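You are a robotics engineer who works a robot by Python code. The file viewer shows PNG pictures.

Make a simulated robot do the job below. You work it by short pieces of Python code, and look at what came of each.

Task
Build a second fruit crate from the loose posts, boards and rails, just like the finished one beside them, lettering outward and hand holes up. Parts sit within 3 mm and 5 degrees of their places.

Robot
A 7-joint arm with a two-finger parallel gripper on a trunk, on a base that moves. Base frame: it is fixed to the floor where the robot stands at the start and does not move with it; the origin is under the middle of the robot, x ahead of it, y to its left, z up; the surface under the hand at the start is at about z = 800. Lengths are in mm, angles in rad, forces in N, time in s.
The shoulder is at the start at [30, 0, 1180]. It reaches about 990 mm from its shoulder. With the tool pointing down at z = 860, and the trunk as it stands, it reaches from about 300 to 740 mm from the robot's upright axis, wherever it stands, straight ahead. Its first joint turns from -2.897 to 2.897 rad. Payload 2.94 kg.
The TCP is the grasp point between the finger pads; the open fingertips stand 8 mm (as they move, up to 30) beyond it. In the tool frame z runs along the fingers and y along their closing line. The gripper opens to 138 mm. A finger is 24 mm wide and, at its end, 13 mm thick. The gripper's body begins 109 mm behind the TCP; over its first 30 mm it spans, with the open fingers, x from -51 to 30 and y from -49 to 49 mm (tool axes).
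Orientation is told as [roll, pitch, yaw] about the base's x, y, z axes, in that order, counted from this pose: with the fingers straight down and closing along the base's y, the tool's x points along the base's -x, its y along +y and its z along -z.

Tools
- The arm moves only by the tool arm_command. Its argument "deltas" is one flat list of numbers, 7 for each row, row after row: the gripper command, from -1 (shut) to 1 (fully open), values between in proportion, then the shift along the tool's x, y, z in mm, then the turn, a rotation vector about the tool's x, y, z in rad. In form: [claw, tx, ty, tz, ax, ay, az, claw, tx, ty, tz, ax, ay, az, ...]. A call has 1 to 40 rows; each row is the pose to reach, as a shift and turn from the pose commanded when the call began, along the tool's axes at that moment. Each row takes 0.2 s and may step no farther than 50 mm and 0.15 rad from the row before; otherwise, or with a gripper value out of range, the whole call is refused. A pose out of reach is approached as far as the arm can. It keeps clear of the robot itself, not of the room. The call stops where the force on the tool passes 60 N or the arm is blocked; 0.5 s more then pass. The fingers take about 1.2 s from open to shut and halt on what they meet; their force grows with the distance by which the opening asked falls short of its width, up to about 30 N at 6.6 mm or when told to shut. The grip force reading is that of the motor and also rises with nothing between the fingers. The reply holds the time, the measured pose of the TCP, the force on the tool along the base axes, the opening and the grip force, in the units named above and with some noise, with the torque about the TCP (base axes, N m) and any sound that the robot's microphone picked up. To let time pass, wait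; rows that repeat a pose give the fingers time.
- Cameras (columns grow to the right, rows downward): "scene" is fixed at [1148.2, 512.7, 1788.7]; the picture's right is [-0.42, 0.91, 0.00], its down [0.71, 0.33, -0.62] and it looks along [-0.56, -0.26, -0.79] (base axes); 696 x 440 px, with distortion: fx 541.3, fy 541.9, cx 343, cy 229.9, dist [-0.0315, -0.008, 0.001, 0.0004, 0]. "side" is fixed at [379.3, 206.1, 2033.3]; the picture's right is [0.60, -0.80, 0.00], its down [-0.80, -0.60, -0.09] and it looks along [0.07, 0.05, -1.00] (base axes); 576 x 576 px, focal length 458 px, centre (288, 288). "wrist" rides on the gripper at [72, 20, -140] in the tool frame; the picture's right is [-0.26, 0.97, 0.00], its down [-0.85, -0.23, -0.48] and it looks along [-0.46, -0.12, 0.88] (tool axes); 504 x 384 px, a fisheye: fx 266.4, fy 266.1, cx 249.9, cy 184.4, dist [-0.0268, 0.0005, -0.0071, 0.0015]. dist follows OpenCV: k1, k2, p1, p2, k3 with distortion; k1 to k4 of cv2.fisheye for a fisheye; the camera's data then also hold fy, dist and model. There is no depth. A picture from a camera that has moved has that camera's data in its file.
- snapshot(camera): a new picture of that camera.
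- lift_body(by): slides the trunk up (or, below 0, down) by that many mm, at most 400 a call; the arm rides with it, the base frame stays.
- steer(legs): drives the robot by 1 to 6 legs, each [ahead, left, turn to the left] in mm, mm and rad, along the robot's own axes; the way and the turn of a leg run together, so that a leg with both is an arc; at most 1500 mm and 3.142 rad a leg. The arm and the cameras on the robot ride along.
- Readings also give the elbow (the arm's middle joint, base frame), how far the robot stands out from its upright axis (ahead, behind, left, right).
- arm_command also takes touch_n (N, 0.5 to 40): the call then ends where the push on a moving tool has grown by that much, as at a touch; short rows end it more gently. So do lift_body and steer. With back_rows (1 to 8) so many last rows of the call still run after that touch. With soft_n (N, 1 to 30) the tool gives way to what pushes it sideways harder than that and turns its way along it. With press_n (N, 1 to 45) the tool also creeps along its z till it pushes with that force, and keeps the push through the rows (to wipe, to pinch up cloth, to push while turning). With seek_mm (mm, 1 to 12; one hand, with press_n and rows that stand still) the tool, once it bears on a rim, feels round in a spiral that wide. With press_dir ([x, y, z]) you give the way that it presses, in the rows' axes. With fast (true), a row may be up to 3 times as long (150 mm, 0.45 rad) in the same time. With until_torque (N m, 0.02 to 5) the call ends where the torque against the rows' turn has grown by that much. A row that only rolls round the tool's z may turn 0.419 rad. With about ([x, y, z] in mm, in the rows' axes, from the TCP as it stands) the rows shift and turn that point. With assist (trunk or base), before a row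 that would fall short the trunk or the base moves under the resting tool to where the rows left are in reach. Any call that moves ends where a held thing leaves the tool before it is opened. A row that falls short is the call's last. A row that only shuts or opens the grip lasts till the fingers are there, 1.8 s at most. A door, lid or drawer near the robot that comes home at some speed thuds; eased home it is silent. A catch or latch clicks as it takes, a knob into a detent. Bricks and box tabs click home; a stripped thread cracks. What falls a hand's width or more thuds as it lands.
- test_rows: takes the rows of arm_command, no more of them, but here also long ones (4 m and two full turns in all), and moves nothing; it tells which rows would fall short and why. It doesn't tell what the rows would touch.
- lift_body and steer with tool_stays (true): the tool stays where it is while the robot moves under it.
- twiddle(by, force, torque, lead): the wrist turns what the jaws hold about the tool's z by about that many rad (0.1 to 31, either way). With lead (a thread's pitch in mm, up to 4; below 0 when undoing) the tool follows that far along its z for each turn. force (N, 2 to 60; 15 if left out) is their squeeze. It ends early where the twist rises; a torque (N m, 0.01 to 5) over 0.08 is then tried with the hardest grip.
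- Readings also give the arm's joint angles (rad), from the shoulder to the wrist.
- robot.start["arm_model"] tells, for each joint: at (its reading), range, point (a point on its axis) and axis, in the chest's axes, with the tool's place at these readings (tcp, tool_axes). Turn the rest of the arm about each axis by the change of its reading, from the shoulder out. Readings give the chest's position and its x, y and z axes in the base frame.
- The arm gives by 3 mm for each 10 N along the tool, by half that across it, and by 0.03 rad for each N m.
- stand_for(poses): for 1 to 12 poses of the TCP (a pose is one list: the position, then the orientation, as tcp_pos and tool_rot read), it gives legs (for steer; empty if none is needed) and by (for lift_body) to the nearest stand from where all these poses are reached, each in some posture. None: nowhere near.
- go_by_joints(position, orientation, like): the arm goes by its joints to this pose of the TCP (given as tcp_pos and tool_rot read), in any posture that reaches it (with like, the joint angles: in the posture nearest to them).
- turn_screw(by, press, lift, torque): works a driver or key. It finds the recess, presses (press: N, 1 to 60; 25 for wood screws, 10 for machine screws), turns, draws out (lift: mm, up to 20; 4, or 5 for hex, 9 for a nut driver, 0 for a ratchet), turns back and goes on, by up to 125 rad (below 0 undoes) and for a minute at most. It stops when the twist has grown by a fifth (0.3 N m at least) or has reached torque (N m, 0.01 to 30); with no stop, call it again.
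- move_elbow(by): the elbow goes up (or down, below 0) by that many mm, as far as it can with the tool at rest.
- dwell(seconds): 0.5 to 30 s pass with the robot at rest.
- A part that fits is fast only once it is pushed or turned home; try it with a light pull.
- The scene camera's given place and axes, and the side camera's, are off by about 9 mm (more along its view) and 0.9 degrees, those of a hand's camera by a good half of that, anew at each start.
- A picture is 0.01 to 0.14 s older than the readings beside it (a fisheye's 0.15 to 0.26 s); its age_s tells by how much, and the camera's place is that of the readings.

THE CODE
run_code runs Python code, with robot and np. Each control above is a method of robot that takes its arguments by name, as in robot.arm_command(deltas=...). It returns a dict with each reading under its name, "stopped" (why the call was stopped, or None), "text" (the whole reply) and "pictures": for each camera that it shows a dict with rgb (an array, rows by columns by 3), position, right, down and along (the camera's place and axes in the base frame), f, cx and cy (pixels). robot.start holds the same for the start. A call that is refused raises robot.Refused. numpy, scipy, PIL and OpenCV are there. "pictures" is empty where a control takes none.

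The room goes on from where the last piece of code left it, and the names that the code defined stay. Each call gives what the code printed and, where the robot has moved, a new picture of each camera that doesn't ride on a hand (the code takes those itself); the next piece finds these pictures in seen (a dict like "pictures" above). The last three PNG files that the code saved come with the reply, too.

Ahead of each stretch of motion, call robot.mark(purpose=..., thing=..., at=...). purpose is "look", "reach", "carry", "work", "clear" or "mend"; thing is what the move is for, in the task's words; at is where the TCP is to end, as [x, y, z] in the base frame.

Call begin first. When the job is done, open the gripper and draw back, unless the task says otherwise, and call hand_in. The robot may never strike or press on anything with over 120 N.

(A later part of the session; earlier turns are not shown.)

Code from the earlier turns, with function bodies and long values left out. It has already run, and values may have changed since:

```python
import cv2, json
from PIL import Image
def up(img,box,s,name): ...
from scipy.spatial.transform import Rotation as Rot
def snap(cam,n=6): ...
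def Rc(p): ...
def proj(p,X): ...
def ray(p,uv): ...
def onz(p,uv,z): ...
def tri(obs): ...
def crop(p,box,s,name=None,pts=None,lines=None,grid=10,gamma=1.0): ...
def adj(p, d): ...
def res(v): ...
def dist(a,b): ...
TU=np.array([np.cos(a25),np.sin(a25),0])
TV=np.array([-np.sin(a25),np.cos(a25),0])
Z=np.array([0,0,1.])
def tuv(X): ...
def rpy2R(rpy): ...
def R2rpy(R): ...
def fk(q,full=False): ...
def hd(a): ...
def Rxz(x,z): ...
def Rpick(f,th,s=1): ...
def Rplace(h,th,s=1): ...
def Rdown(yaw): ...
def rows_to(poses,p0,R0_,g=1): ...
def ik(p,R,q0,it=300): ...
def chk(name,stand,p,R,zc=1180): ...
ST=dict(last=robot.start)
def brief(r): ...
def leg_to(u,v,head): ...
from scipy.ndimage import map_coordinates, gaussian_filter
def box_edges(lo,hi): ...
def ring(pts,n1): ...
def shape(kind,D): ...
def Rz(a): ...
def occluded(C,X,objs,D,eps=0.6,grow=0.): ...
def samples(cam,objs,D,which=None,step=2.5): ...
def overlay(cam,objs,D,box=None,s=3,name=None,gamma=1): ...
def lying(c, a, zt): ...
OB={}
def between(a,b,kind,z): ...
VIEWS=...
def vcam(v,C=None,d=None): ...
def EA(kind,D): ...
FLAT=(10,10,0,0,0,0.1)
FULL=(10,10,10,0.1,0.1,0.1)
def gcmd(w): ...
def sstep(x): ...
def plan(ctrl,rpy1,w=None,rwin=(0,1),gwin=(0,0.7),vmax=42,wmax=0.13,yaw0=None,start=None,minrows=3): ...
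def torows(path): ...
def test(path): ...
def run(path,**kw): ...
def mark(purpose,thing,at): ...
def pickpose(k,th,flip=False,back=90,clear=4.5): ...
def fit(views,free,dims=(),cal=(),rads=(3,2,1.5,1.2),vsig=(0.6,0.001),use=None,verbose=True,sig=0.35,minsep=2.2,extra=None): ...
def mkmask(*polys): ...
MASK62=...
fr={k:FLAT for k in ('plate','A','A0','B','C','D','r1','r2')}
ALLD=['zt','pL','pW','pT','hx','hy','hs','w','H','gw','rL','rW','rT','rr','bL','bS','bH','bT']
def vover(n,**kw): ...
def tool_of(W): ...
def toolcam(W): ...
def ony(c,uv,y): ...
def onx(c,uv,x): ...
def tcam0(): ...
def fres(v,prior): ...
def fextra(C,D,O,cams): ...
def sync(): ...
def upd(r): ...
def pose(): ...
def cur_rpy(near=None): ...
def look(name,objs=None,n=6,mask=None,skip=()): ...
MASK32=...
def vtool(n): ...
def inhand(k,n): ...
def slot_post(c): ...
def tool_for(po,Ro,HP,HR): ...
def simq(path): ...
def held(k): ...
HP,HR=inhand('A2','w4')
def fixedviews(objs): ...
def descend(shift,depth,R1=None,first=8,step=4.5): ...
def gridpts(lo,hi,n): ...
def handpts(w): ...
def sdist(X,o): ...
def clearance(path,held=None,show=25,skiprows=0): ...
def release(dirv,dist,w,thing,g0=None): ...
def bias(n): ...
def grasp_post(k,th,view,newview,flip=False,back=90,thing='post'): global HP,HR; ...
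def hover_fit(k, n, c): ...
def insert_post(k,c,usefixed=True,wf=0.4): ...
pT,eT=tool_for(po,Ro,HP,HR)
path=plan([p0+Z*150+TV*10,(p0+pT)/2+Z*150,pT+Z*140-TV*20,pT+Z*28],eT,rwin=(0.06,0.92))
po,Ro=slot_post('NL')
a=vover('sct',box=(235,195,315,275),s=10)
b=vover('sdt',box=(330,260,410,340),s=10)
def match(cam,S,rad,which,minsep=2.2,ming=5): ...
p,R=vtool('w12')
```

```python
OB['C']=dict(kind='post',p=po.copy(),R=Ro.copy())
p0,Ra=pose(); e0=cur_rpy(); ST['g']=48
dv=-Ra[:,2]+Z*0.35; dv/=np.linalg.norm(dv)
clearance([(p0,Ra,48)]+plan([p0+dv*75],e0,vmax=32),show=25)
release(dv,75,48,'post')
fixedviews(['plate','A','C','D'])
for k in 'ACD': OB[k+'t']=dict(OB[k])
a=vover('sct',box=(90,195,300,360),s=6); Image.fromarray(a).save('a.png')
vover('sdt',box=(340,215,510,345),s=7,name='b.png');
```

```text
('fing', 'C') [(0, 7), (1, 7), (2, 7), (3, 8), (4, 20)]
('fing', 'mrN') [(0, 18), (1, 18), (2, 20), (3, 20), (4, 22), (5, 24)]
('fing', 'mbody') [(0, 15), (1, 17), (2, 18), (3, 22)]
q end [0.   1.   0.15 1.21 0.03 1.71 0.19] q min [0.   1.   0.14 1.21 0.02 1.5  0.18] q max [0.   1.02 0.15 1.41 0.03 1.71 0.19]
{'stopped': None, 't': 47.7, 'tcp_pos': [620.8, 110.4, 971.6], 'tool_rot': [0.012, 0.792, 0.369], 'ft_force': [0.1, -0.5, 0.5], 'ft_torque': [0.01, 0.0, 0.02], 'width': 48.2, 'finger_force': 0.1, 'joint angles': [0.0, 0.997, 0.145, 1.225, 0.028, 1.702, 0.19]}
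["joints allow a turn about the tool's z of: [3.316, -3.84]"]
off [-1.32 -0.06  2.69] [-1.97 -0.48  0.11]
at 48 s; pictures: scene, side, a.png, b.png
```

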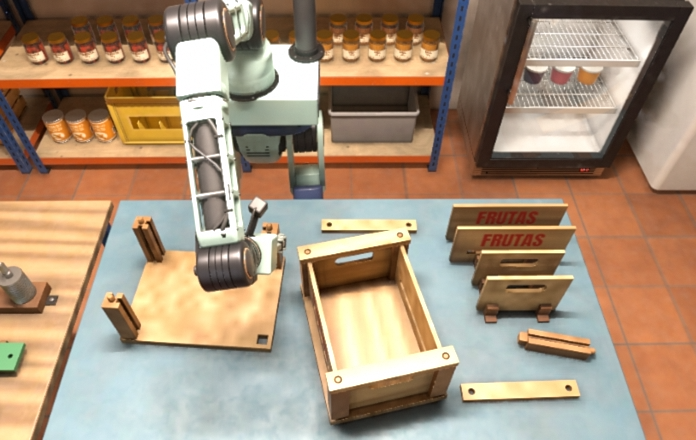

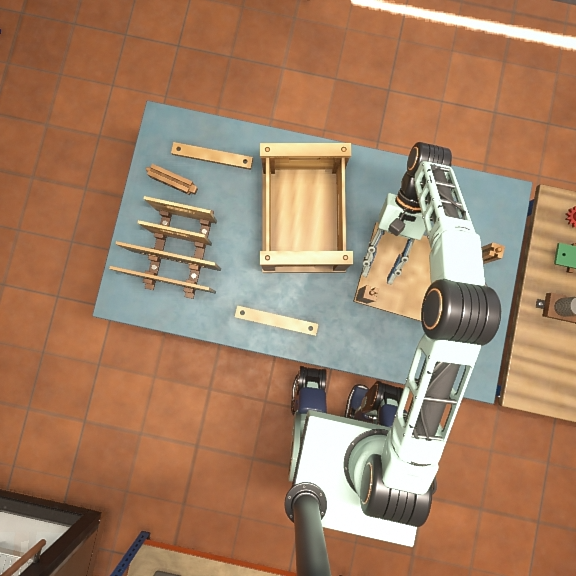

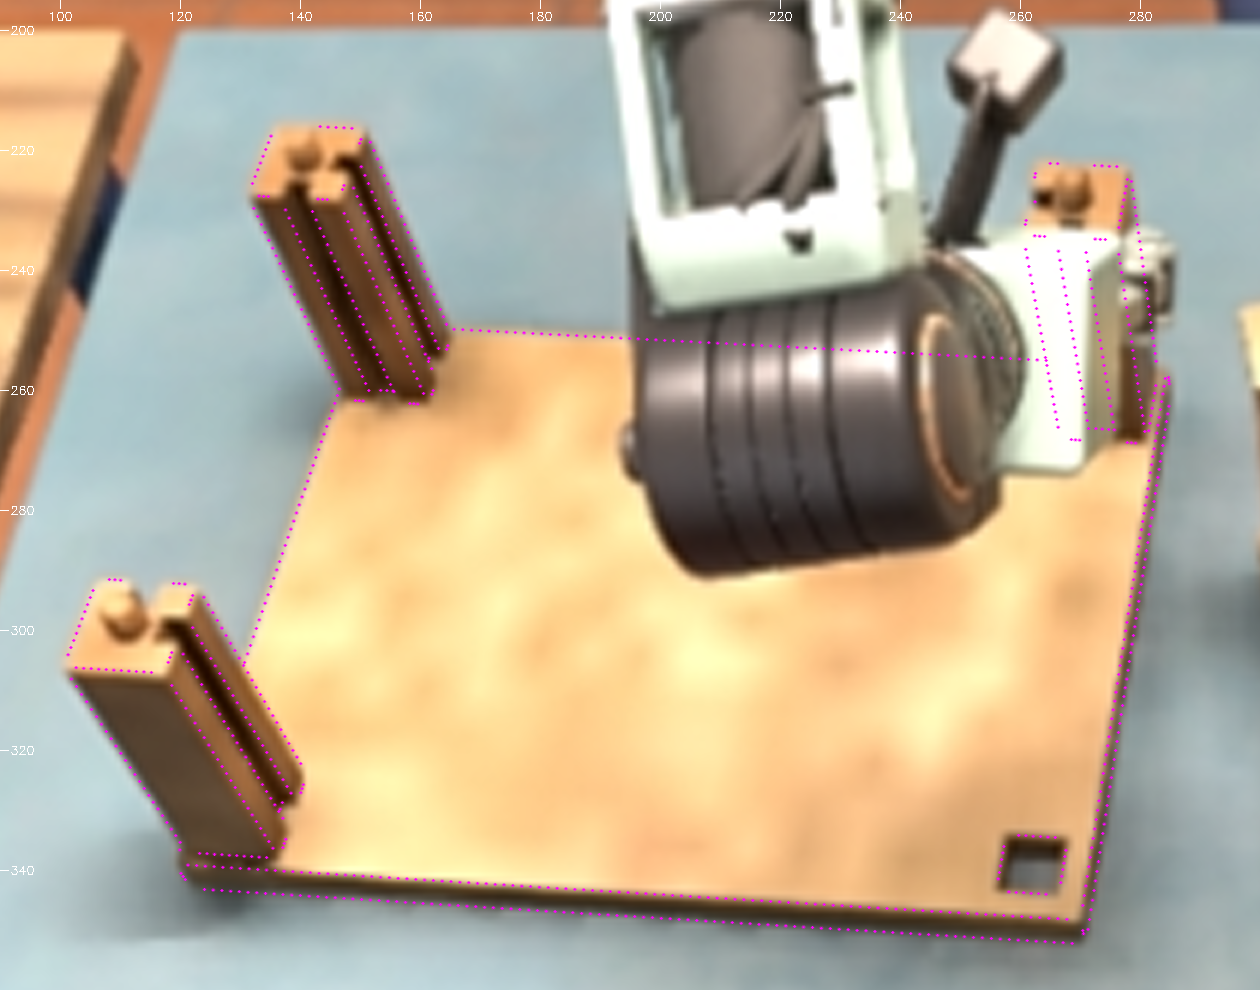

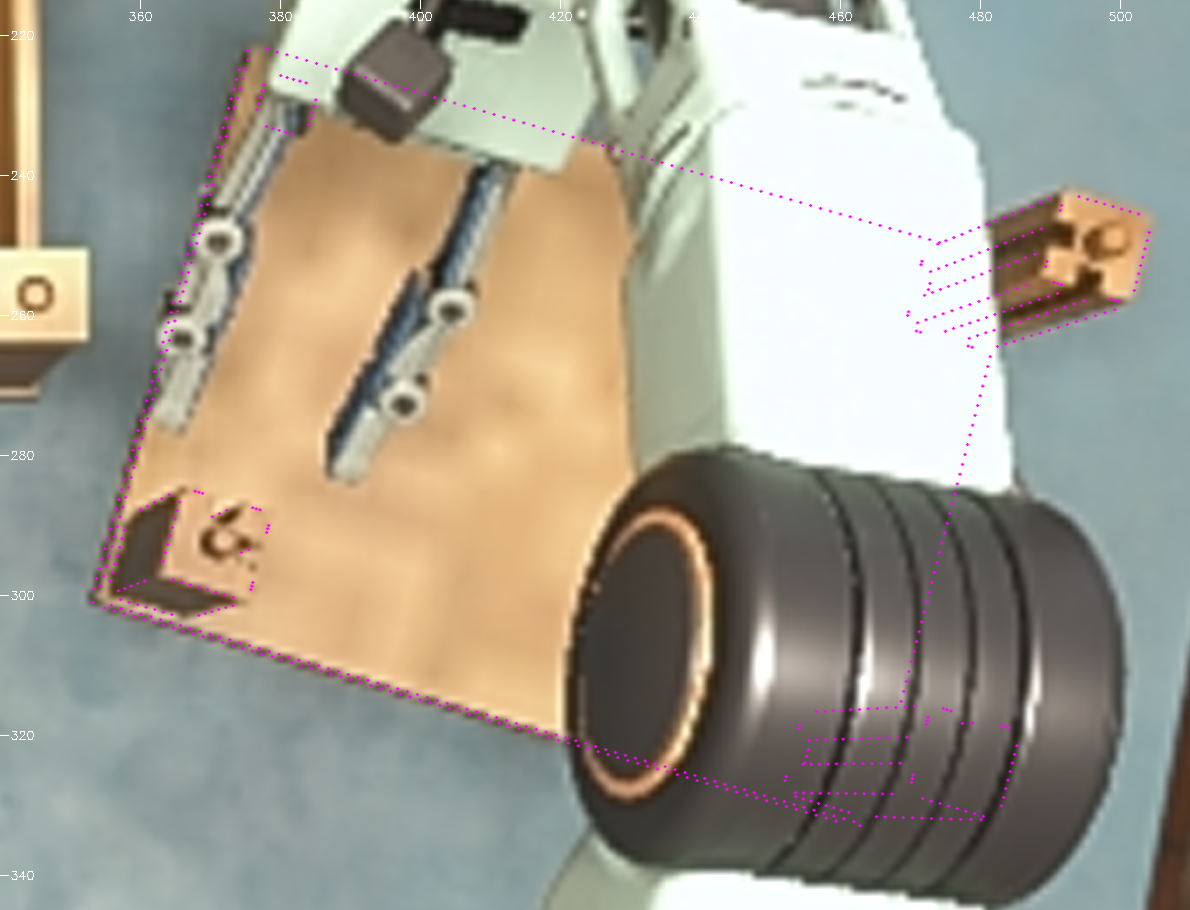

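```python
x,y,h=ST['last']['robot x, y, heading']; o=np.array([x,y,0])
for az in (0,45,-45):
    d=hd(np.degrees(h)+az); R=Rdown(np.degrees(h)+az)
    path=[(o+d*500+Z*900,R,0),(o+d*500+Z*380,R,0)]+[(o+d*rr+Z*380,R,0) for rr in range(480,250,-20)]
    print(az,robot.test_rows(deltas=torows(path))['text'][:170])
del VIEWS['sct'],VIEWS['sdt']
for k in 'ACD': del OB[k+'t']
# freeze the standing posts and the held ones out of the older views
for n,k in (('w9','D'),('w12','C')): VIEWS[n]['objs']=[x for x in VIEWS[n]['objs'] if x!=k]
VIEWS['w9']['skip']=('L1','L2','S1','S2','B','r2','mrF','mrN','C0','r1')
m=VIEWS['w12']['img']['mask'].copy(); cv2.fillPoly(m,[np.array([(200,118),(264,104),(292,210),(250,218),(206,180)])],1); VIEWS['w12']['img']['mask']=m
m=VIEWS['w9']['img']['mask'].copy(); cv2.fillPoly(m,[np.array([(208,78),(218,68),(246,62),(256,68),(296,238),(236,246)])],1); VIEWS['w9']['img']['mask']=m
print({n:VIEWS[n]['objs'] for n in ('w7','w9','w10')}); print(list(fr))
fr2=dict(fr); fr2.update({'A':(1,1,0,0.005,0.005,0.02),'D':(1,1,0,0.005,0.005,0.02)})
fit(list(VIEWS),fr2,dims=ALLD,cal=['sc','sd','wr'],rads=(1.5,1.2),extra=fextra,vsig=(1.0,0.0015))
```

```text
0 would fall short: row 2, 3, 12, 13, 14 (row 2: joint 2 at its end (1 is at the shoulder); short by 19.0 mm and 0.0 rad; no clear posture reaches the last pose from here; 
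45 would fall short: row 2, 3, 4, 10, 11, 12, 13, 14 (row 2: joint 2 at its end (1 is at the shoulder); short by 24.0 mm and 0.0 rad; no clear posture reaches the last pose 
-45 would fall short: row 2, 3, 4, 9, 10, 11, 12, 13, 14 (row 2: joint 2 at its end (1 is at the shoulder); short by 25.0 mm and 0.0 rad; no clear posture reaches the last po
{'w7': ['plate', 'A', 'B', 'C0', 'D0', 'r1', 'r2', 'L1', 'L2', 'S1', 'S2', 'mrN', 'mrF', 'mbody'], 'w9': ['plate', 'A', 'B', 'C0', 'r1', 'r2', 'L1', 'L2', 'S1', 'S2', 'mrN', 'mrF', 'mbody'], 'w10': ['plate', 'A', 'B', 'C0', 'D', 'r1', 'r2', 'L1', 'L2', 'S1', 'S2', 'mrN', 'mrF', 'mbody']}
['plate', 'A0', 'B', 'r1', 'r2', 'mrN', 'mrF', 'L1', 'L2', 'S1', 'S2', 'A1', 'A2', 'D0', 'Dg', 'C0', 'Cg']
sc0 A0 154 0.26|B 133 0.14|C0 154 0.24|D0 92 0.17|L1 104 0.12|L2 114 0.12|S1 85 0.08|S2 111 0.19|mrF 169 0.28|mrN 156 0.24|plate 264 0.19|r1 115 0.24|r2 168 0.21 
sd0 A0 132 0.11|B 63 0.10|C0 66 0.17|D0 96 0.12|L1 50 0.09|L2 122 0.12|S1 95 0.09|S2 90 0.14|mrF 72 0.05|mrN 73 0.06|plate 129 0.09|r1 98 0.10|r2 63 0.13 
w0 A0 177 0.11|C0 56 0.14|D0 32 0.16|mrF 16 0.10|mrN 43 0.07|plate 230 0.15|r1 141 0.09 [ 0.06  0.08  0.12  0.28 -0.17  0.3 ]
w1 A0 49 0.22|C0 161 0.21|D0 122 0.23|mrF 68 0.12|mrN 89 0.09|plate 284 0.15|r1 4 0.76 [ 1.21  1.09  1.75  1.17 -0.73 -0.52]
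w3 A1 125 0.13|plate 115 0.08|r1 51 0.12 [ 1.05 -0.32 -0.64 -0.71  1.06 -0.02]
sc1 A1 154 0.23 
sd1 A1 133 0.22 
w4 A2 373 0.27|plate 124 0.15|r1 100 0.14 [-0.48 -0.51  0.97 -0.67  0.63 -0.3 ]
w5 C0 112 0.23|D0 148 0.15|plate 169 0.08 [ 0.11 -0.99 -0.5  -0.84  0.3  -1.16]
w7 C0 23 0.10|D0 358 0.12|plate 250 0.09|r1 68 0.17 [-0.71  1.48  0.36 -1.59 -0.6  -0.87]
w8 Dg 274 0.17|plate 244 0.11 [ 0.31 -0.62 -0.91  1.37  0.72  0.09]
w9 A 378 0.14|plate 123 0.09 [ 0.48  1.04  1.18 -0.68 -0.28  0.08]
w10 A 290 0.13|C0 127 0.17|plate 185 0.10 [ 0.95  0.62 -0.29  0.47 -0.27  0.88]
w11 A 285 0.11|Cg 130 0.18|plate 175 0.12 [-0.64  1.18 -0.23 -0.86 -0.43  0.39]
w12 D 110 0.11|mrN 202 0.29|plate 136 0.10|r1 205 0.06 [-1.67 -2.02 -2.59  1.13 -0.57 -0.52]
extra [-0.12 -0.9   1.44  0.34]
sc [  0.05 -14.56   7.71  11.09  10.88   4.64] +- [0.96 0.71 1.39 0.54 0.78 0.66]
sd [-0.8   2.43 -1.58 -7.21  5.25 -4.86] +- [1.16 1.44 1.48 1.12 0.84 0.81]
wr [ -0.76  -1.99   0.88  -4.13 -10.29  -4.44] +- [0.18 0.3  0.39 0.61 0.6  0.73]
{'zt': (800.68, 0.11), 'pL': (303.47, 0.37), 'pW': (223.6, 0.28), 'pT': (17.57, 0.07), 'hx': (185.9, 0.23), 'hy': (265.84, 0.33), 'hs': (20.85, 0.06), 'w': (31.5, 0.05), 'H': (119.48, 0.16), 'gw': (9.33, 0.05), 'rL': (221.7, 0.29), 'rW': (31.86, 0.08), 'rT': (13.36, 0.09), 'rr': (6.67, 0.04), 'bL': (247.16, 0.5), 'bS': (166.98, 0.41), 'bH': (116.79, 0.55), 'bT': (7.94, 0.16)}
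plate [699.22  -0.4  818.25] yaw 20.79 z-axis [0.0, 0.0, 1.0] +- [0.31 0.32 0.81]
A0 [454.2   64.37 816.43] yaw 127.28 z-axis [0.6057, -0.7957, 0.0] +- [0.45 0.41 1.74]
B [519.82 636.91 816.43] yaw -77.12 z-axis [-0.2229, 0.9749, 0.0] +- [0.66 0.9  2.99]
r1 [375.29 235.14 800.68] yaw 114.33 z-axis [0.0, 0.0, 1.0] +- [0.53 0.53 1.09]
r2 [628.05 649.87 800.68] yaw 116.16 z-axis [0.0, 0.0, 1.0] +- [0.62 0.89 1.72]
mrN [537.78 265.71 939.13] yaw 127.34 z-axis [0.0, 0.0, 1.0] +- [0.43 0.5  0.23 1.2 ]
mrF [748.68 427.15 939.  ] yaw 127.40 z-axis [0.0, 0.0, 1.0] +- [0.48 0.63 0.27 1.51]
L1 [284.64 521.88 809.08] yaw 114.88 z-axis [0.0064, -0.0006, 1.0] +- [0.99 0.91 0.65 4.43 6.32 2.7 ]
L2 [342.27 547.96 809.17] yaw 114.82 z-axis [-0.0043, -0.0052, 1.0] +- [0.76 0.89 0.59 3.47 3.62 1.98]
S1 [398.26 574.08 809.64] yaw 114.90 z-axis [-0.0021, -0.0035, 1.0] +- [0.73 0.92 0.61 4.3  3.79 2.49]
S2 [454.16 600.19 809.61] yaw 114.89 z-axis [0.001, -0.0044, 1.0] +- [0.71 0.92 0.55 4.22 3.45 2.59]
A1 [367.18 112.19 816.43] yaw 128.06 z-axis [0.6165, -0.7874, 0.0] +- [0.54 0.48 1.92]
A2 [366.98 111.76 816.43] yaw 128.16 z-axis [0.6178, -0.7863, 0.0] +- [0.52 0.47 1.47]
D0 [848.09 224.61 816.43] yaw 103.45 z-axis [0.2326, -0.9726, 0.0] +- [0.4  0.45 1.24]
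Dg [849.64 225.6  816.43] yaw 103.38 z-axis [0.2314, -0.9729, 0.0] +- [0.43 0.46 1.57]
C0 [1008.75  -71.46  816.43] yaw -48.93 z-axis [-0.657, 0.7539, 0.0] +- [0.48 0.4  1.3 ]
Cg [1008.89  -71.46  816.43] yaw -49.21 z-axis [-0.6533, 0.7571, 0.0] +- [0.5  0.58 1.64]
A [833.46 -91.6  818.67] yaw 111.16 z-axis [-0.0012, 0.001, 1.0] +- [0.35 0.37 1.89 1.2  3.03]
D [ 659.69 -157.34  818.16] yaw 20.89 z-axis [-0.0002, 0.0004, 1.0] +- [0.42 0.48 3.   2.33 9.49]
at 48 s; pictures: scene, side
```

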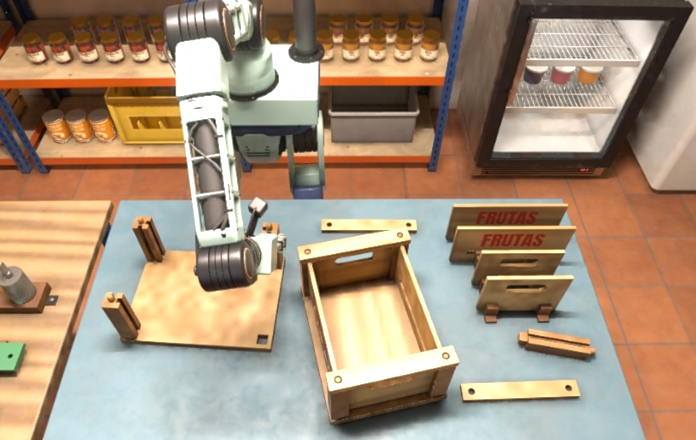

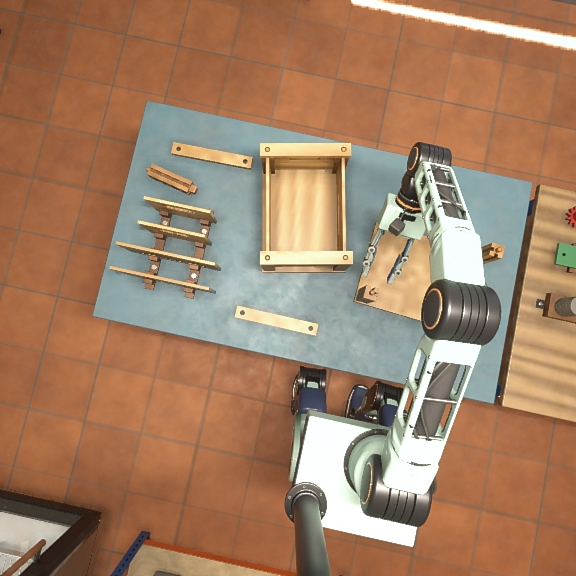

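```python
for k,c in (('A','FR'),('D','NR'),('C','NL')):
    po,Ro=slot_post(c); OB[k]=dict(kind='post',p=po,R=Ro)
pG,eG=pickpose('B',30,back=85,clear=4); RG=rpy2R(eG); pre=pG-RG[:,2]*60; print(pG,tuv(pG),eG)
x,y,h=ST['last']['robot x, y, heading']; st=tuv([x,y,0])[0]; S2=np.array([160,262.]); dbase=TU*(S2[0]-st[0])+TV*(S2[1]-st[1])
high=np.r_[pre[:2],1030]-dbase-TU*15-TV*10
p0,Ra=pose()
path=plan([p0+Z*70+TU*30,high],eG,w=56,rwin=(0.05,1))
clearance(path,show=45); ok=test(path)
chk('B',(160,262,25),pG,RG); chk('Bpre',(160,262,25),pre,RG)
if ok:
    mark('reach','left post',pG); run(path)
    leg=leg_to(160,262,25); print(leg)
    r=upd(robot.steer(legs=[leg])); brief(r); x,y,h=r['robot x, y, heading']; print(tuv([x,y,0]),np.degrees(h))
    W=look('w13',mask=MASK62); vover('w13',name='a.png')
```

```text
[500.88 719.77 836.66] [[758.14 440.65 836.66]] [0.   0.52 1.8 ]
('fing', 'C') [(0, 39)]
('fing', 'mrN') [(0, 26), (1, 26), (2, 29), (3, 32), (4, 35), (5, 38), (6, 41), (7, 43)]
('fing', 'mbody') [(0, 34), (1, 41)]
q end [-0.4   1.06  0.3   0.8  -0.62  1.7  -0.72] q min [-0.4   0.95  0.15  0.8  -0.62  1.68 -0.72] q max [-0.01  1.06  0.3   1.19  0.01  1.8   0.18]
14 rows: every row is in reach
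B [-0.48  1.34 -0.01  0.79 -0.39  1.38 -0.73] 0.0
Bpre [-0.52  1.33 -0.    0.65 -0.38  1.53 -0.76] 0.0
{'stopped': None, 't': 50.9, 'tcp_pos': [685.2, 288.0, 1027.8], 'tool_rot': [-0.002, 0.52, 1.794], 'ft_force': [0.6, -1.2, 0.4], 'ft_torque': [0.03, -0.01, 0.02], 'width': 55.9, 'finger_force': 0.0, 'joint angles': [-0.403, 1.054, 0.286, 0.82, -0.606, 1.686, -0.71]}
["joints allow a turn about the tool's z of: [4.014, -2.443]"]
off [-0.87  0.85 -2.6 ] [ 2.61 -2.92 -2.25]
[5.806585397198995, 489.32932075537394, 0.0023323129985823865]
{'stopped': None, 't': 55.6, 'tcp_pos': [482.8, 737.9, 1028.8], 'tool_rot': [-0.004, 0.52, 1.791], 'ft_force': [0.3, 0.8, 0.0], 'ft_torque': [0.0, -0.03, -0.01], 'width': 55.9, 'finger_force': 0.0, 'joint angles': [-0.403, 1.054, 0.286, 0.822, -0.604, 1.684, -0.709]}
[[160.01 265.78   0.  ]] 24.92366408819081
at 56 s; pictures: scene, side, a.png
```

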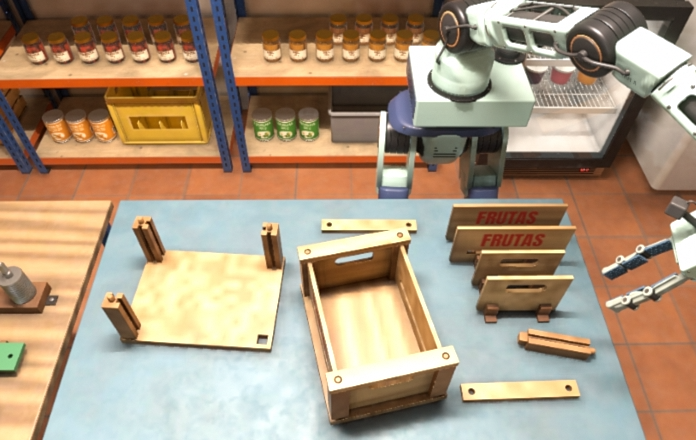

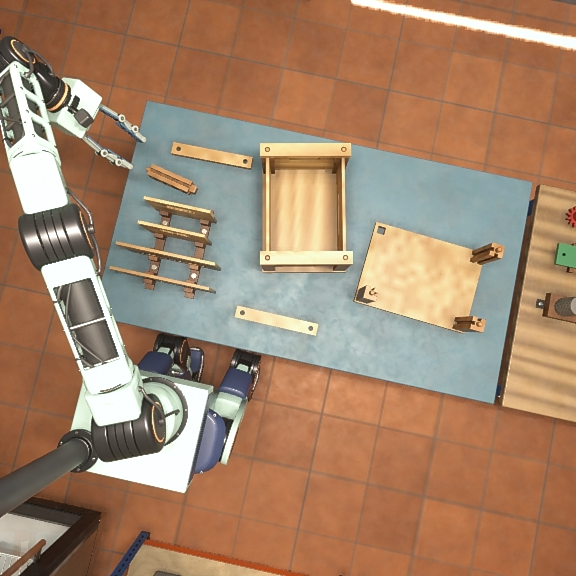

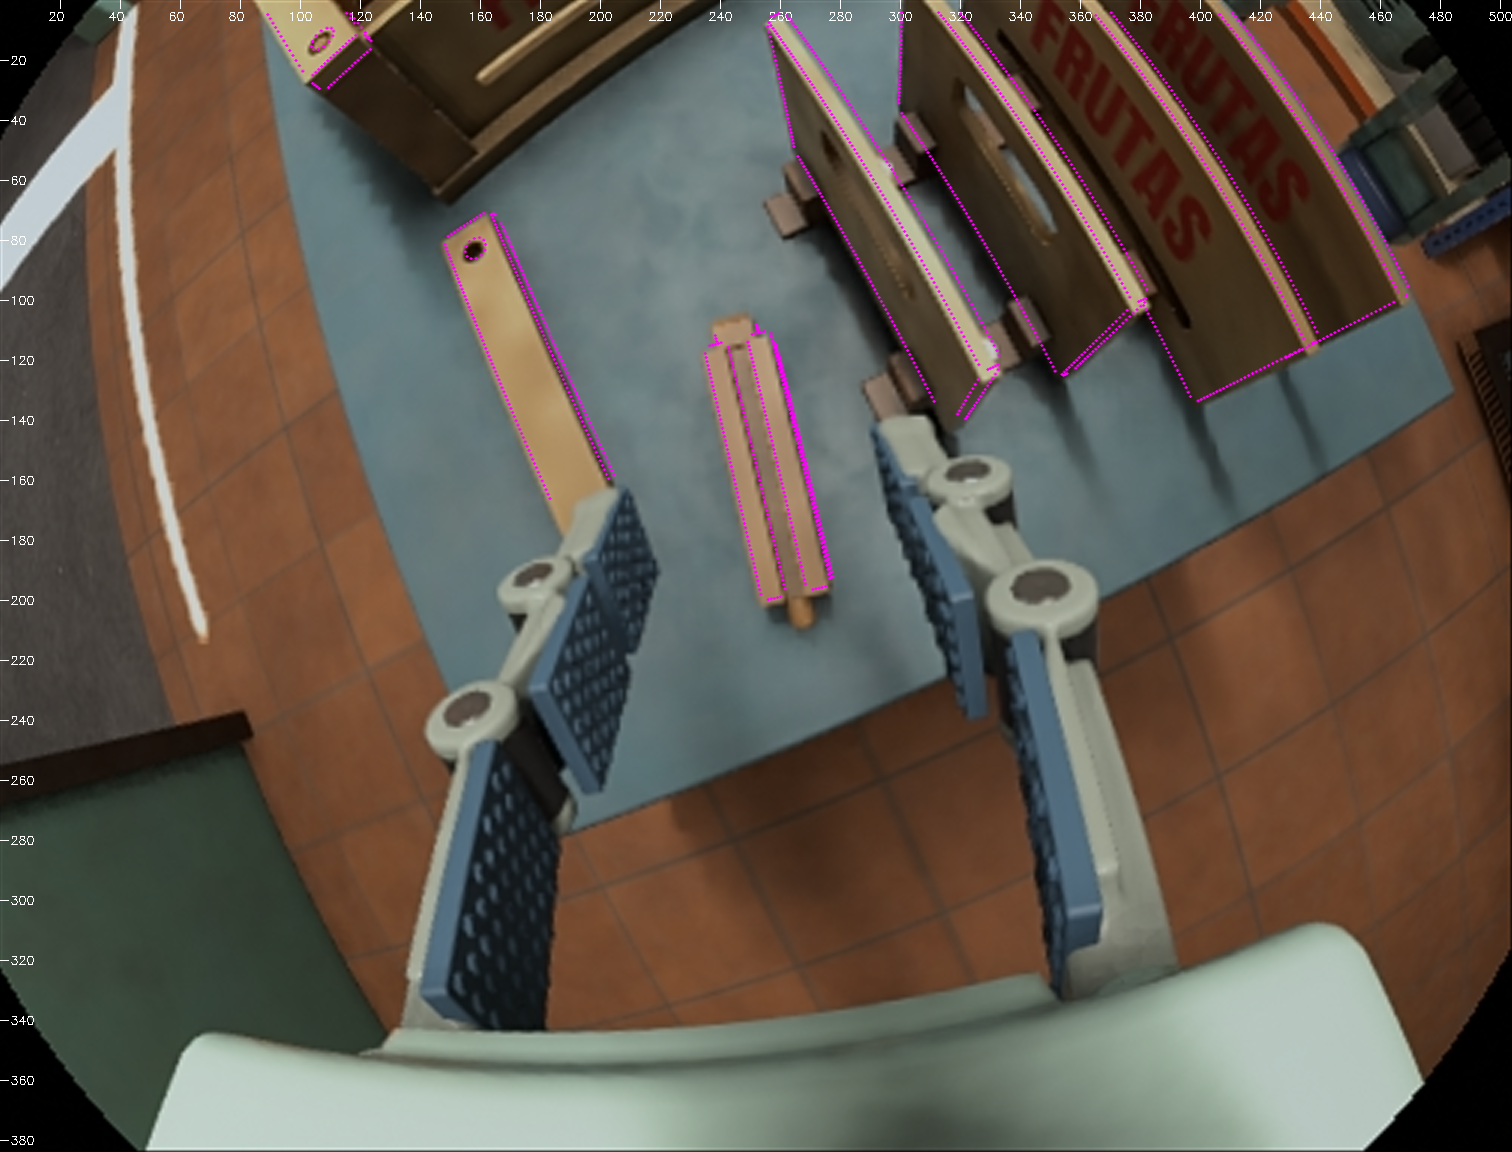

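```python
MASK56=mkmask([(210,159),(223,192),(204,266),(192,290),(188,345),(130,345),(138,240),(162,196),(188,166)],[(286,138),(312,134),(320,148),(340,152),(342,183),(370,192),(370,222),(396,325),(348,335),(320,242),(292,172)])
VIEWS['w13']['img']['mask']=MASK56
fit(['w13'],{},vsig=(1.5,0.002),rads=(3,2,1.5))
fit(['sc0','sd0','w13'],{'B':FLAT,'r2':FLAT,'L1':FULL,'L2':FULL,'S1':FULL,'S2':FULL},rads=(1.5,1.2),vsig=(1.2,0.0015))
print(bias('w13'))
def grasp_post(k,th,view,newview,flip=False,back=90,thing='post',ctrl=None):
    global HP,HR
    p,e=pickpose(k,th,flip=flip,back=back,clear=4); p=p-bias(view); R=rpy2R(e)
    path=plan(ctrl(p,R) if ctrl else [p-R[:,2]*30,p],e,rwin=(0,0.5),vmax=38 if ctrl else 28)+[(p,R,0),(p,R,0)]
    clearance(path[:-2],show=25)
    if not test(path): return
    mark('reach',thing,p); run(path)
    W=look(newview,mask=MASK32,skip=('mrN','mrF')); 
    OB[k+'0']=dict(OB[k])
    for n in VIEWS:
        if n!=newview: VIEWS[n]['objs']=[k+'0' if x==k else x for x in VIEWS[n]['objs']]
    if k in fr: fr[k+'0']=fr.pop(k)
    VIEWS[newview]['d']=VIEWS[view]['d'].copy()
    fit([newview],{k:FLAT},vsig=(1.5,0.003))
    HP,HR=inhand(k,newview); print(HP,HR.round(4).tolist())
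    OB[k+'g']=dict(OB[k]); fr[k+'g']=FLAT; VIEWS[newview]['objs']=[k+'g' if x==k else x for x in VIEWS[newview]['objs']]
    vover(newview,name='a.png')
grasp_post('B',30,'w13','w14',back=85,thing='left post',ctrl=lambda p,R:[p-R[:,2]*40+Z*40,p])
```

```text
w13 B 121 0.23|L1 97 0.08|L2 127 0.15|S1 141 0.20|S2 179 0.22|mrF 41 0.08|r2 67 0.11 [ 0.76 -4.14 -0.33 -3.36  0.16 -1.14]
sc0 A0 154 0.26|B 134 0.15|C0 154 0.24|D0 92 0.17|L1 104 0.09|L2 114 0.16|S1 85 0.08|S2 111 0.13|mrF 169 0.28|mrN 156 0.24|plate 264 0.19|r1 115 0.24|r2 169 0.25 
sd0 A0 132 0.12|B 63 0.09|C0 66 0.17|D0 96 0.12|L1 50 0.11|L2 123 0.12|S1 94 0.12|S2 90 0.14|mrF 72 0.05|mrN 73 0.06|plate 129 0.09|r1 98 0.09|r2 62 0.12 
w13 B 121 0.23|L1 85 0.08|L2 124 0.08|S1 140 0.13|S2 171 0.20|mrF 40 0.08|r2 65 0.11 [ 0.72 -3.48 -0.09 -1.45  0.38 -0.94]
B [519.92 636.76 816.43] yaw -77.05 z-axis [-0.2242, 0.9745, 0.0] +- [0.14 0.13 2.06]
r2 [628.12 649.65 800.68] yaw 116.17 z-axis [0.0, 0.0, 1.0] +- [0.11 0.12 1.24]
L1 [284.65 521.81 809.22] yaw 114.89 z-axis [0.006, 0.0005, 1.0] +- [0.61 0.34 0.33 3.64 5.71 2.21]
L2 [342.2  548.36 808.96] yaw 114.89 z-axis [-0.0059, -0.0051, 1.0] +- [0.22 0.23 0.27 2.42 2.28 1.51]
S1 [397.86 573.83 809.66] yaw 114.81 z-axis [0.0029, -0.0023, 1.0] +- [0.19 0.3  0.28 3.35 2.27 1.73]
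S2 [454.15 599.94 809.53] yaw 114.89 z-axis [-0.001, 0.0019, 1.0] +- [0.16 0.24 0.27 2.61 1.77 1.36]
[-0.8  -3.25 -0.  ]
('fing', 'B') [(5, 11), (6, 11), (7, 11)]
('fing', 'rack') [(5, 20), (6, 16), (7, 15)]
('fing', 'table') [(6, 12), (7, 4)]
('fing', 'r2') [(7, 24)]
q end [-0.39  1.35  0.25  0.79 -0.65  1.43 -0.64] q min [-0.41  1.08  0.25  0.79 -0.65  1.43 -0.7 ] q max [-0.39  1.35  0.28  0.81 -0.61  1.67 -0.64]
10 rows: every row is in reach
{'stopped': None, 't': 58.5, 'tcp_pos': [500.4, 720.9, 837.6], 'tool_rot': [-0.005, 0.524, 1.798], 'ft_force': [0.4, 0.7, -0.4], 'ft_torque': [-0.02, 0.0, -0.02], 'width': 32.1, 'finger_force': 29.9, 'joint angles': [-0.391, 1.335, 0.23, 0.815, -0.63, 1.412, -0.646]}
['mean force: [0.26, 0.06, -0.09]', "joints allow a turn about the tool's z of: [4.014, -2.443]"]
off [ 0.58 -2.71  0.57] [ 1.53 -4.64  2.06]
w14 B 283 0.29|L2 17 0.14|S1 3 0.25|S2 97 0.24|r2 277 0.10 [-1.59 -1.    0.54  0.44  9.39 -1.37]
B [521.6  635.9  816.43] yaw -77.07 z-axis [-0.2238, 0.9746, 0.0] +- [0.09 0.09 1.17]
[63.87  0.15 60.15] [[-0.0054, 0.4983, -0.867], [1.0, 0.0044, -0.0037], [0.002, -0.867, -0.4983]]
at 59 s; pictures: scene, side, a.png
```

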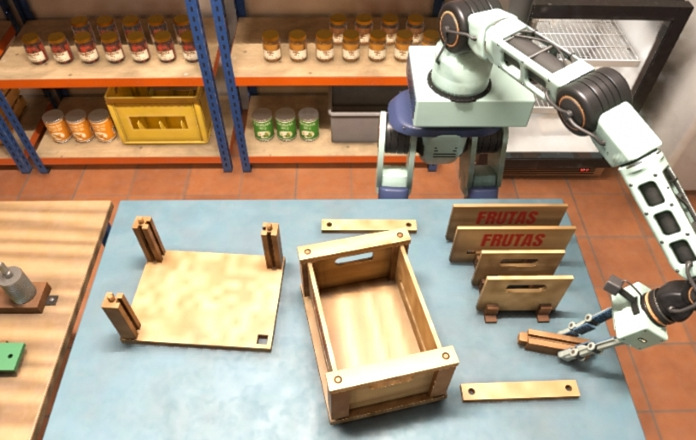

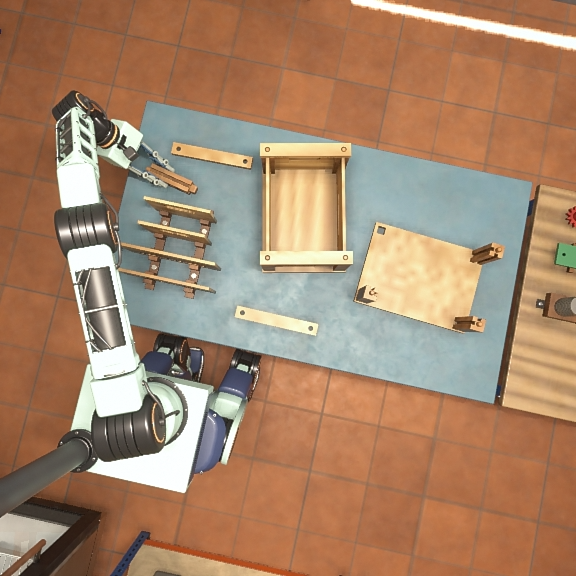

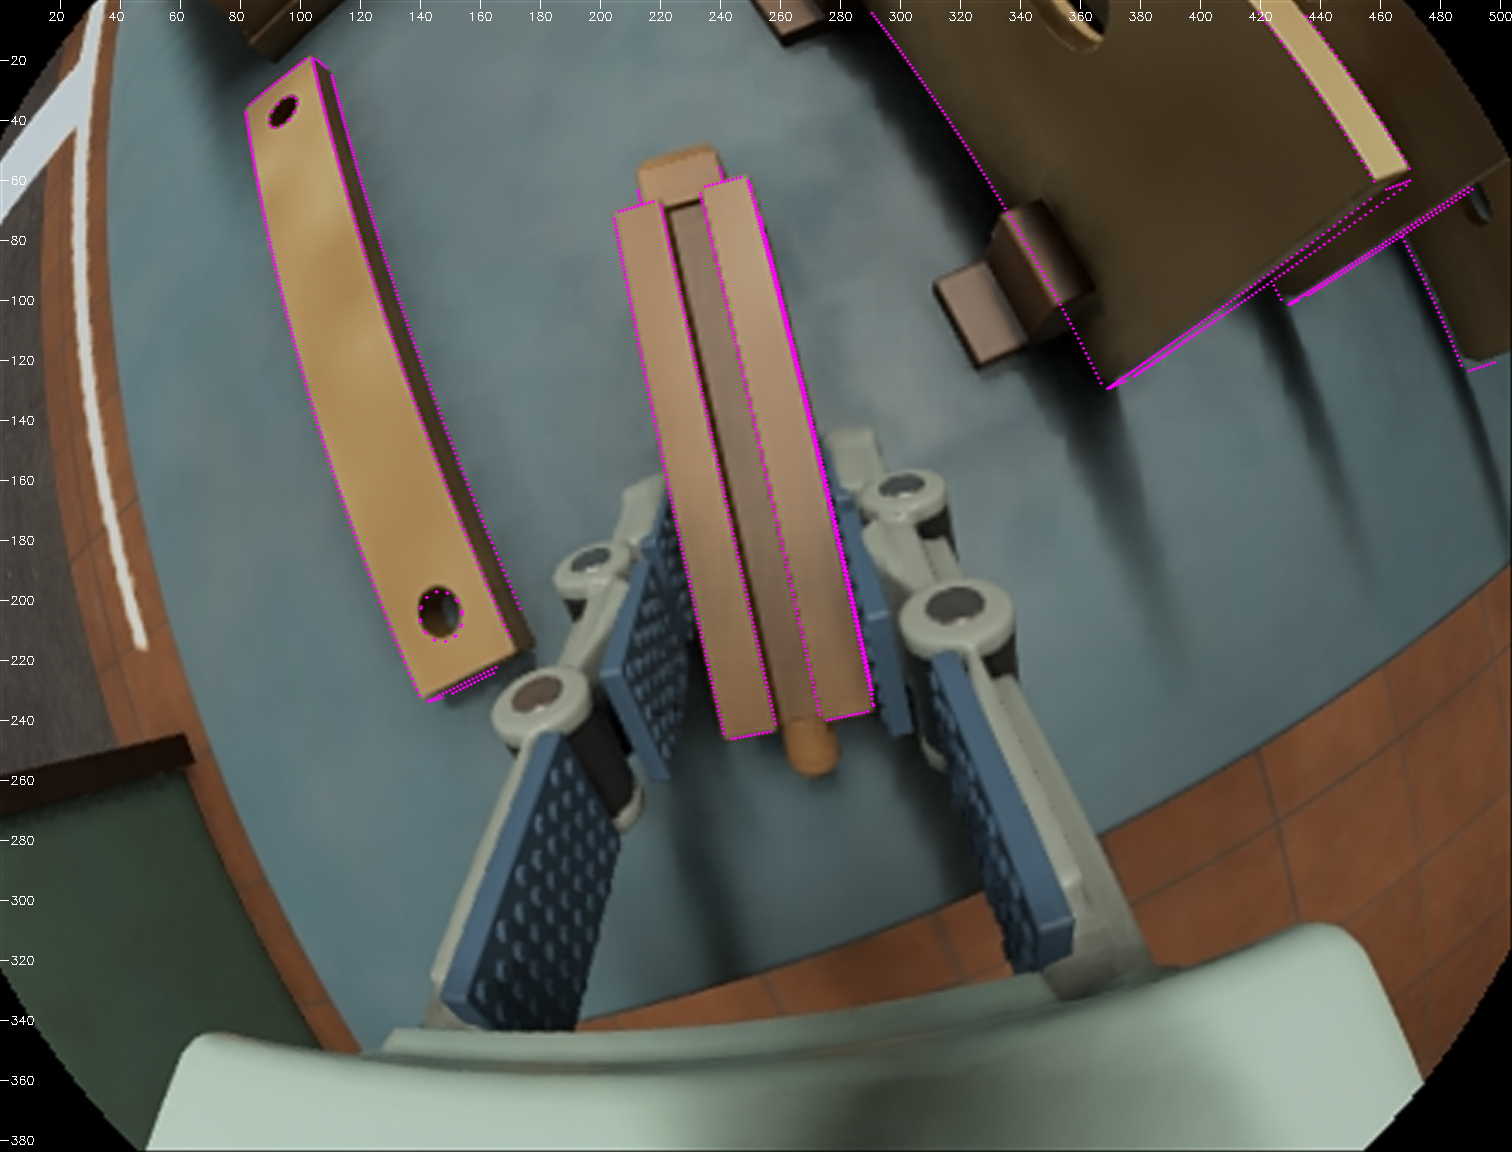

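```python
po,Ro=slot_post('FL'); pT,eT=tool_for(po,Ro,HP,HR); print(po,pT,eT)
x,y,h=ST['last']['robot x, y, heading']; st=tuv([x,y,0])[0]; S3=np.array([158,-10.]); dbase=TU*(S3[0]-st[0])+TV*(S3[1]-st[1])
high=np.r_[pT[:2],1092]-dbase
p0,Ra=pose()
path=plan([p0+Z*190,(p0+high)/2*[1,1,0]+Z*1110+TV*60,high],eT,rwin=(0.1,1))
clearance(path,held='B',show=40); ok=test(path)
chk('FL',(158,-10,25),pT,rpy2R(eT))
```

```text
[738.93 156.86 818.25] [746.08 137.84 903.59] [-0.01 -1.05  1.94]
('fing', 'r2') [(0, 40)]
('fing', 'table') [(0, 23)]
('fing', 'rack') [(0, 26), (1, 39)]
('held', 'table') [(0, 19)]
('held', 'rack') [(0, 33), (1, 38)]
q end [ 0.98  1.2   0.84  0.86  0.2   1.69 -1.93] q min [-0.39  0.67  0.23  0.84 -0.63  1.01 -1.93] q max [ 0.99  1.3   0.85  1.51  0.2   1.69 -0.65]
17 rows: every row is in reach
FL [ 0.67  1.42  0.01  0.73  0.8   1.7  -2.37] 0.0
at 59 s; pictures: scene, side
```

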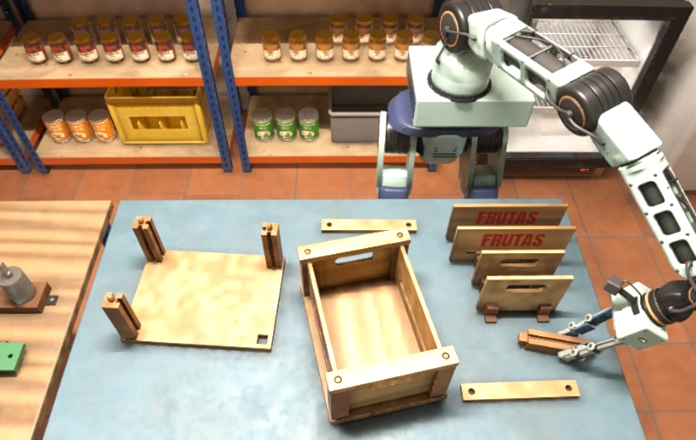

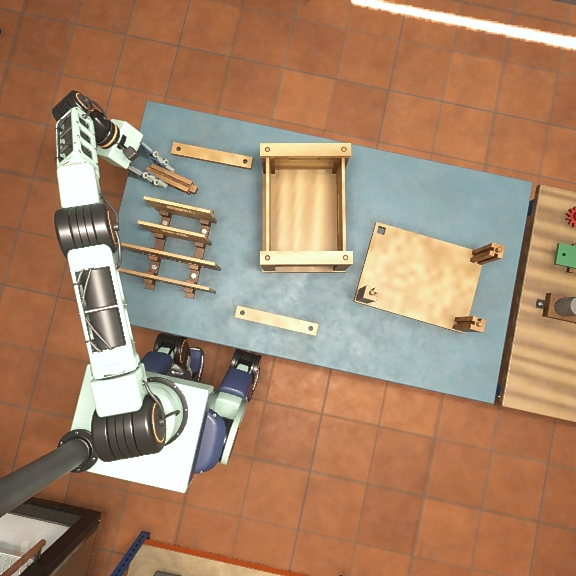

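```python
mark('carry','post',pT); run(path)
leg=leg_to(158,-15,25); print(leg)
r=upd(robot.steer(legs=[leg])); brief(r); x,y,h=r['robot x, y, heading']; print(tuv([x,y,0]),np.degrees(h))
path=plan([pT+Z*100,pT+Z*28],eT,vmax=38); path.append(path[-1])
clearance(path+[(pT,rpy2R(eT),32)],held='B',show=40)
if test(path):
    run(path); held('B')
    W=look('w15',mask=MASK32,skip=('B','L1','L2','S1','S2','r2'))
    fit(['w15'],{},vsig=(1.5,0.002),rads=(4,3,2,1.5))
    p,R=vtool('w15'); OB['B']=dict(kind='post',p=p+R@HP,R=R@HR); print('post-hole',OB['B']['p']-po,Rot.from_matrix(OB['B']['R']@Ro.T).as_rotvec()*1e3)
    vover('w15',name='a.png',gamma=0.8)
    fixedviews(['plate','A','B','C','D'])
    a=vover('sct',box=(220,275,300,355),s=10); b=vover('sdt',box=(350,180,430,260),s=10); Image.fromarray(np.hstack([a,b])).save('b.png')
```

```text
{'stopped': None, 't': 62.4, 'tcp_pos': [629.8, 389.6, 1090.1], 'tool_rot': [0.0, -1.052, 1.933], 'ft_force': [-0.1, 0.2, -1.0], 'ft_torque': [0.0, -0.01, 0.0], 'width': 32.1, 'finger_force': 30.0, 'joint angles': [0.979, 1.206, 0.85, 0.864, 0.188, 1.689, -1.92]}
["joints allow a turn about the tool's z of: [5.236, -1.396]"]
off [-1.36  0.61 -0.35] [ 1.1   5.96 -0.53]
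[-1.784755659048273, -280.68697632885437, 0.0013323129985823856]
{'stopped': None, 't': 65.5, 'tcp_pos': [745.7, 139.2, 1091.1], 'tool_rot': [0.001, -1.053, 1.942], 'ft_force': [0.0, -0.2, -0.9], 'ft_torque': [-0.01, 0.0, -0.01], 'width': 32.1, 'finger_force': 29.9, 'joint angles': [0.979, 1.206, 0.85, 0.864, 0.188, 1.689, -1.92]}
[[158.3  -11.91   0.  ]] 25.324734544782388
('cam', 'A') [(5, 36), (6, 35), (7, 35), (8, 23)]
('held', 'plate') [(5, 21), (6, 13), (7, 13), (8, -3)]
('held', 'table') [(5, 38), (6, 31), (7, 31), (8, 3)]
('j6', 'A') [(6, 36), (7, 36), (8, 8)]
('wrist', 'A') [(8, 32)]
('fore', 'A') [(8, 28)]
q end [ 0.93  1.51  0.77  0.76  0.1   1.57 -2.12] q min [ 0.93  1.22  0.77  0.76  0.1   1.57 -2.12] q max [ 0.98  1.51  0.84  0.89  0.18  1.67 -1.93]
8 rows: every row is in reach
{'stopped': None, 't': 67.3, 'tcp_pos': [747.3, 136.1, 930.0], 'tool_rot': [-0.016, -1.047, 1.95], 'ft_force': [1.4, -0.3, -0.8], 'ft_torque': [-0.04, -0.01, 0.01], 'width': 32.1, 'finger_force': 29.5, 'joint angles': [0.948, 1.45, 0.771, 0.81, 0.112, 1.566, -2.1]}
["joints allow a turn about the tool's z of: [5.411, -1.047]"]
off [ 2.03 -0.74 -0.8 ] [-0.64 -4.41 -2.2 ]
w15 C 382 0.14|mrF 28 0.37|mrN 34 0.38|plate 139 0.13|r1 48 0.11 [ 2.01 -0.43 -0.76 -4.33  0.76  0.2 ]
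post-hole [ 0.55 -1.61 27.98] [ 3.6  -3.22 -2.4 ]
at 67 s; pictures: scene, side, a.png, b.png
```

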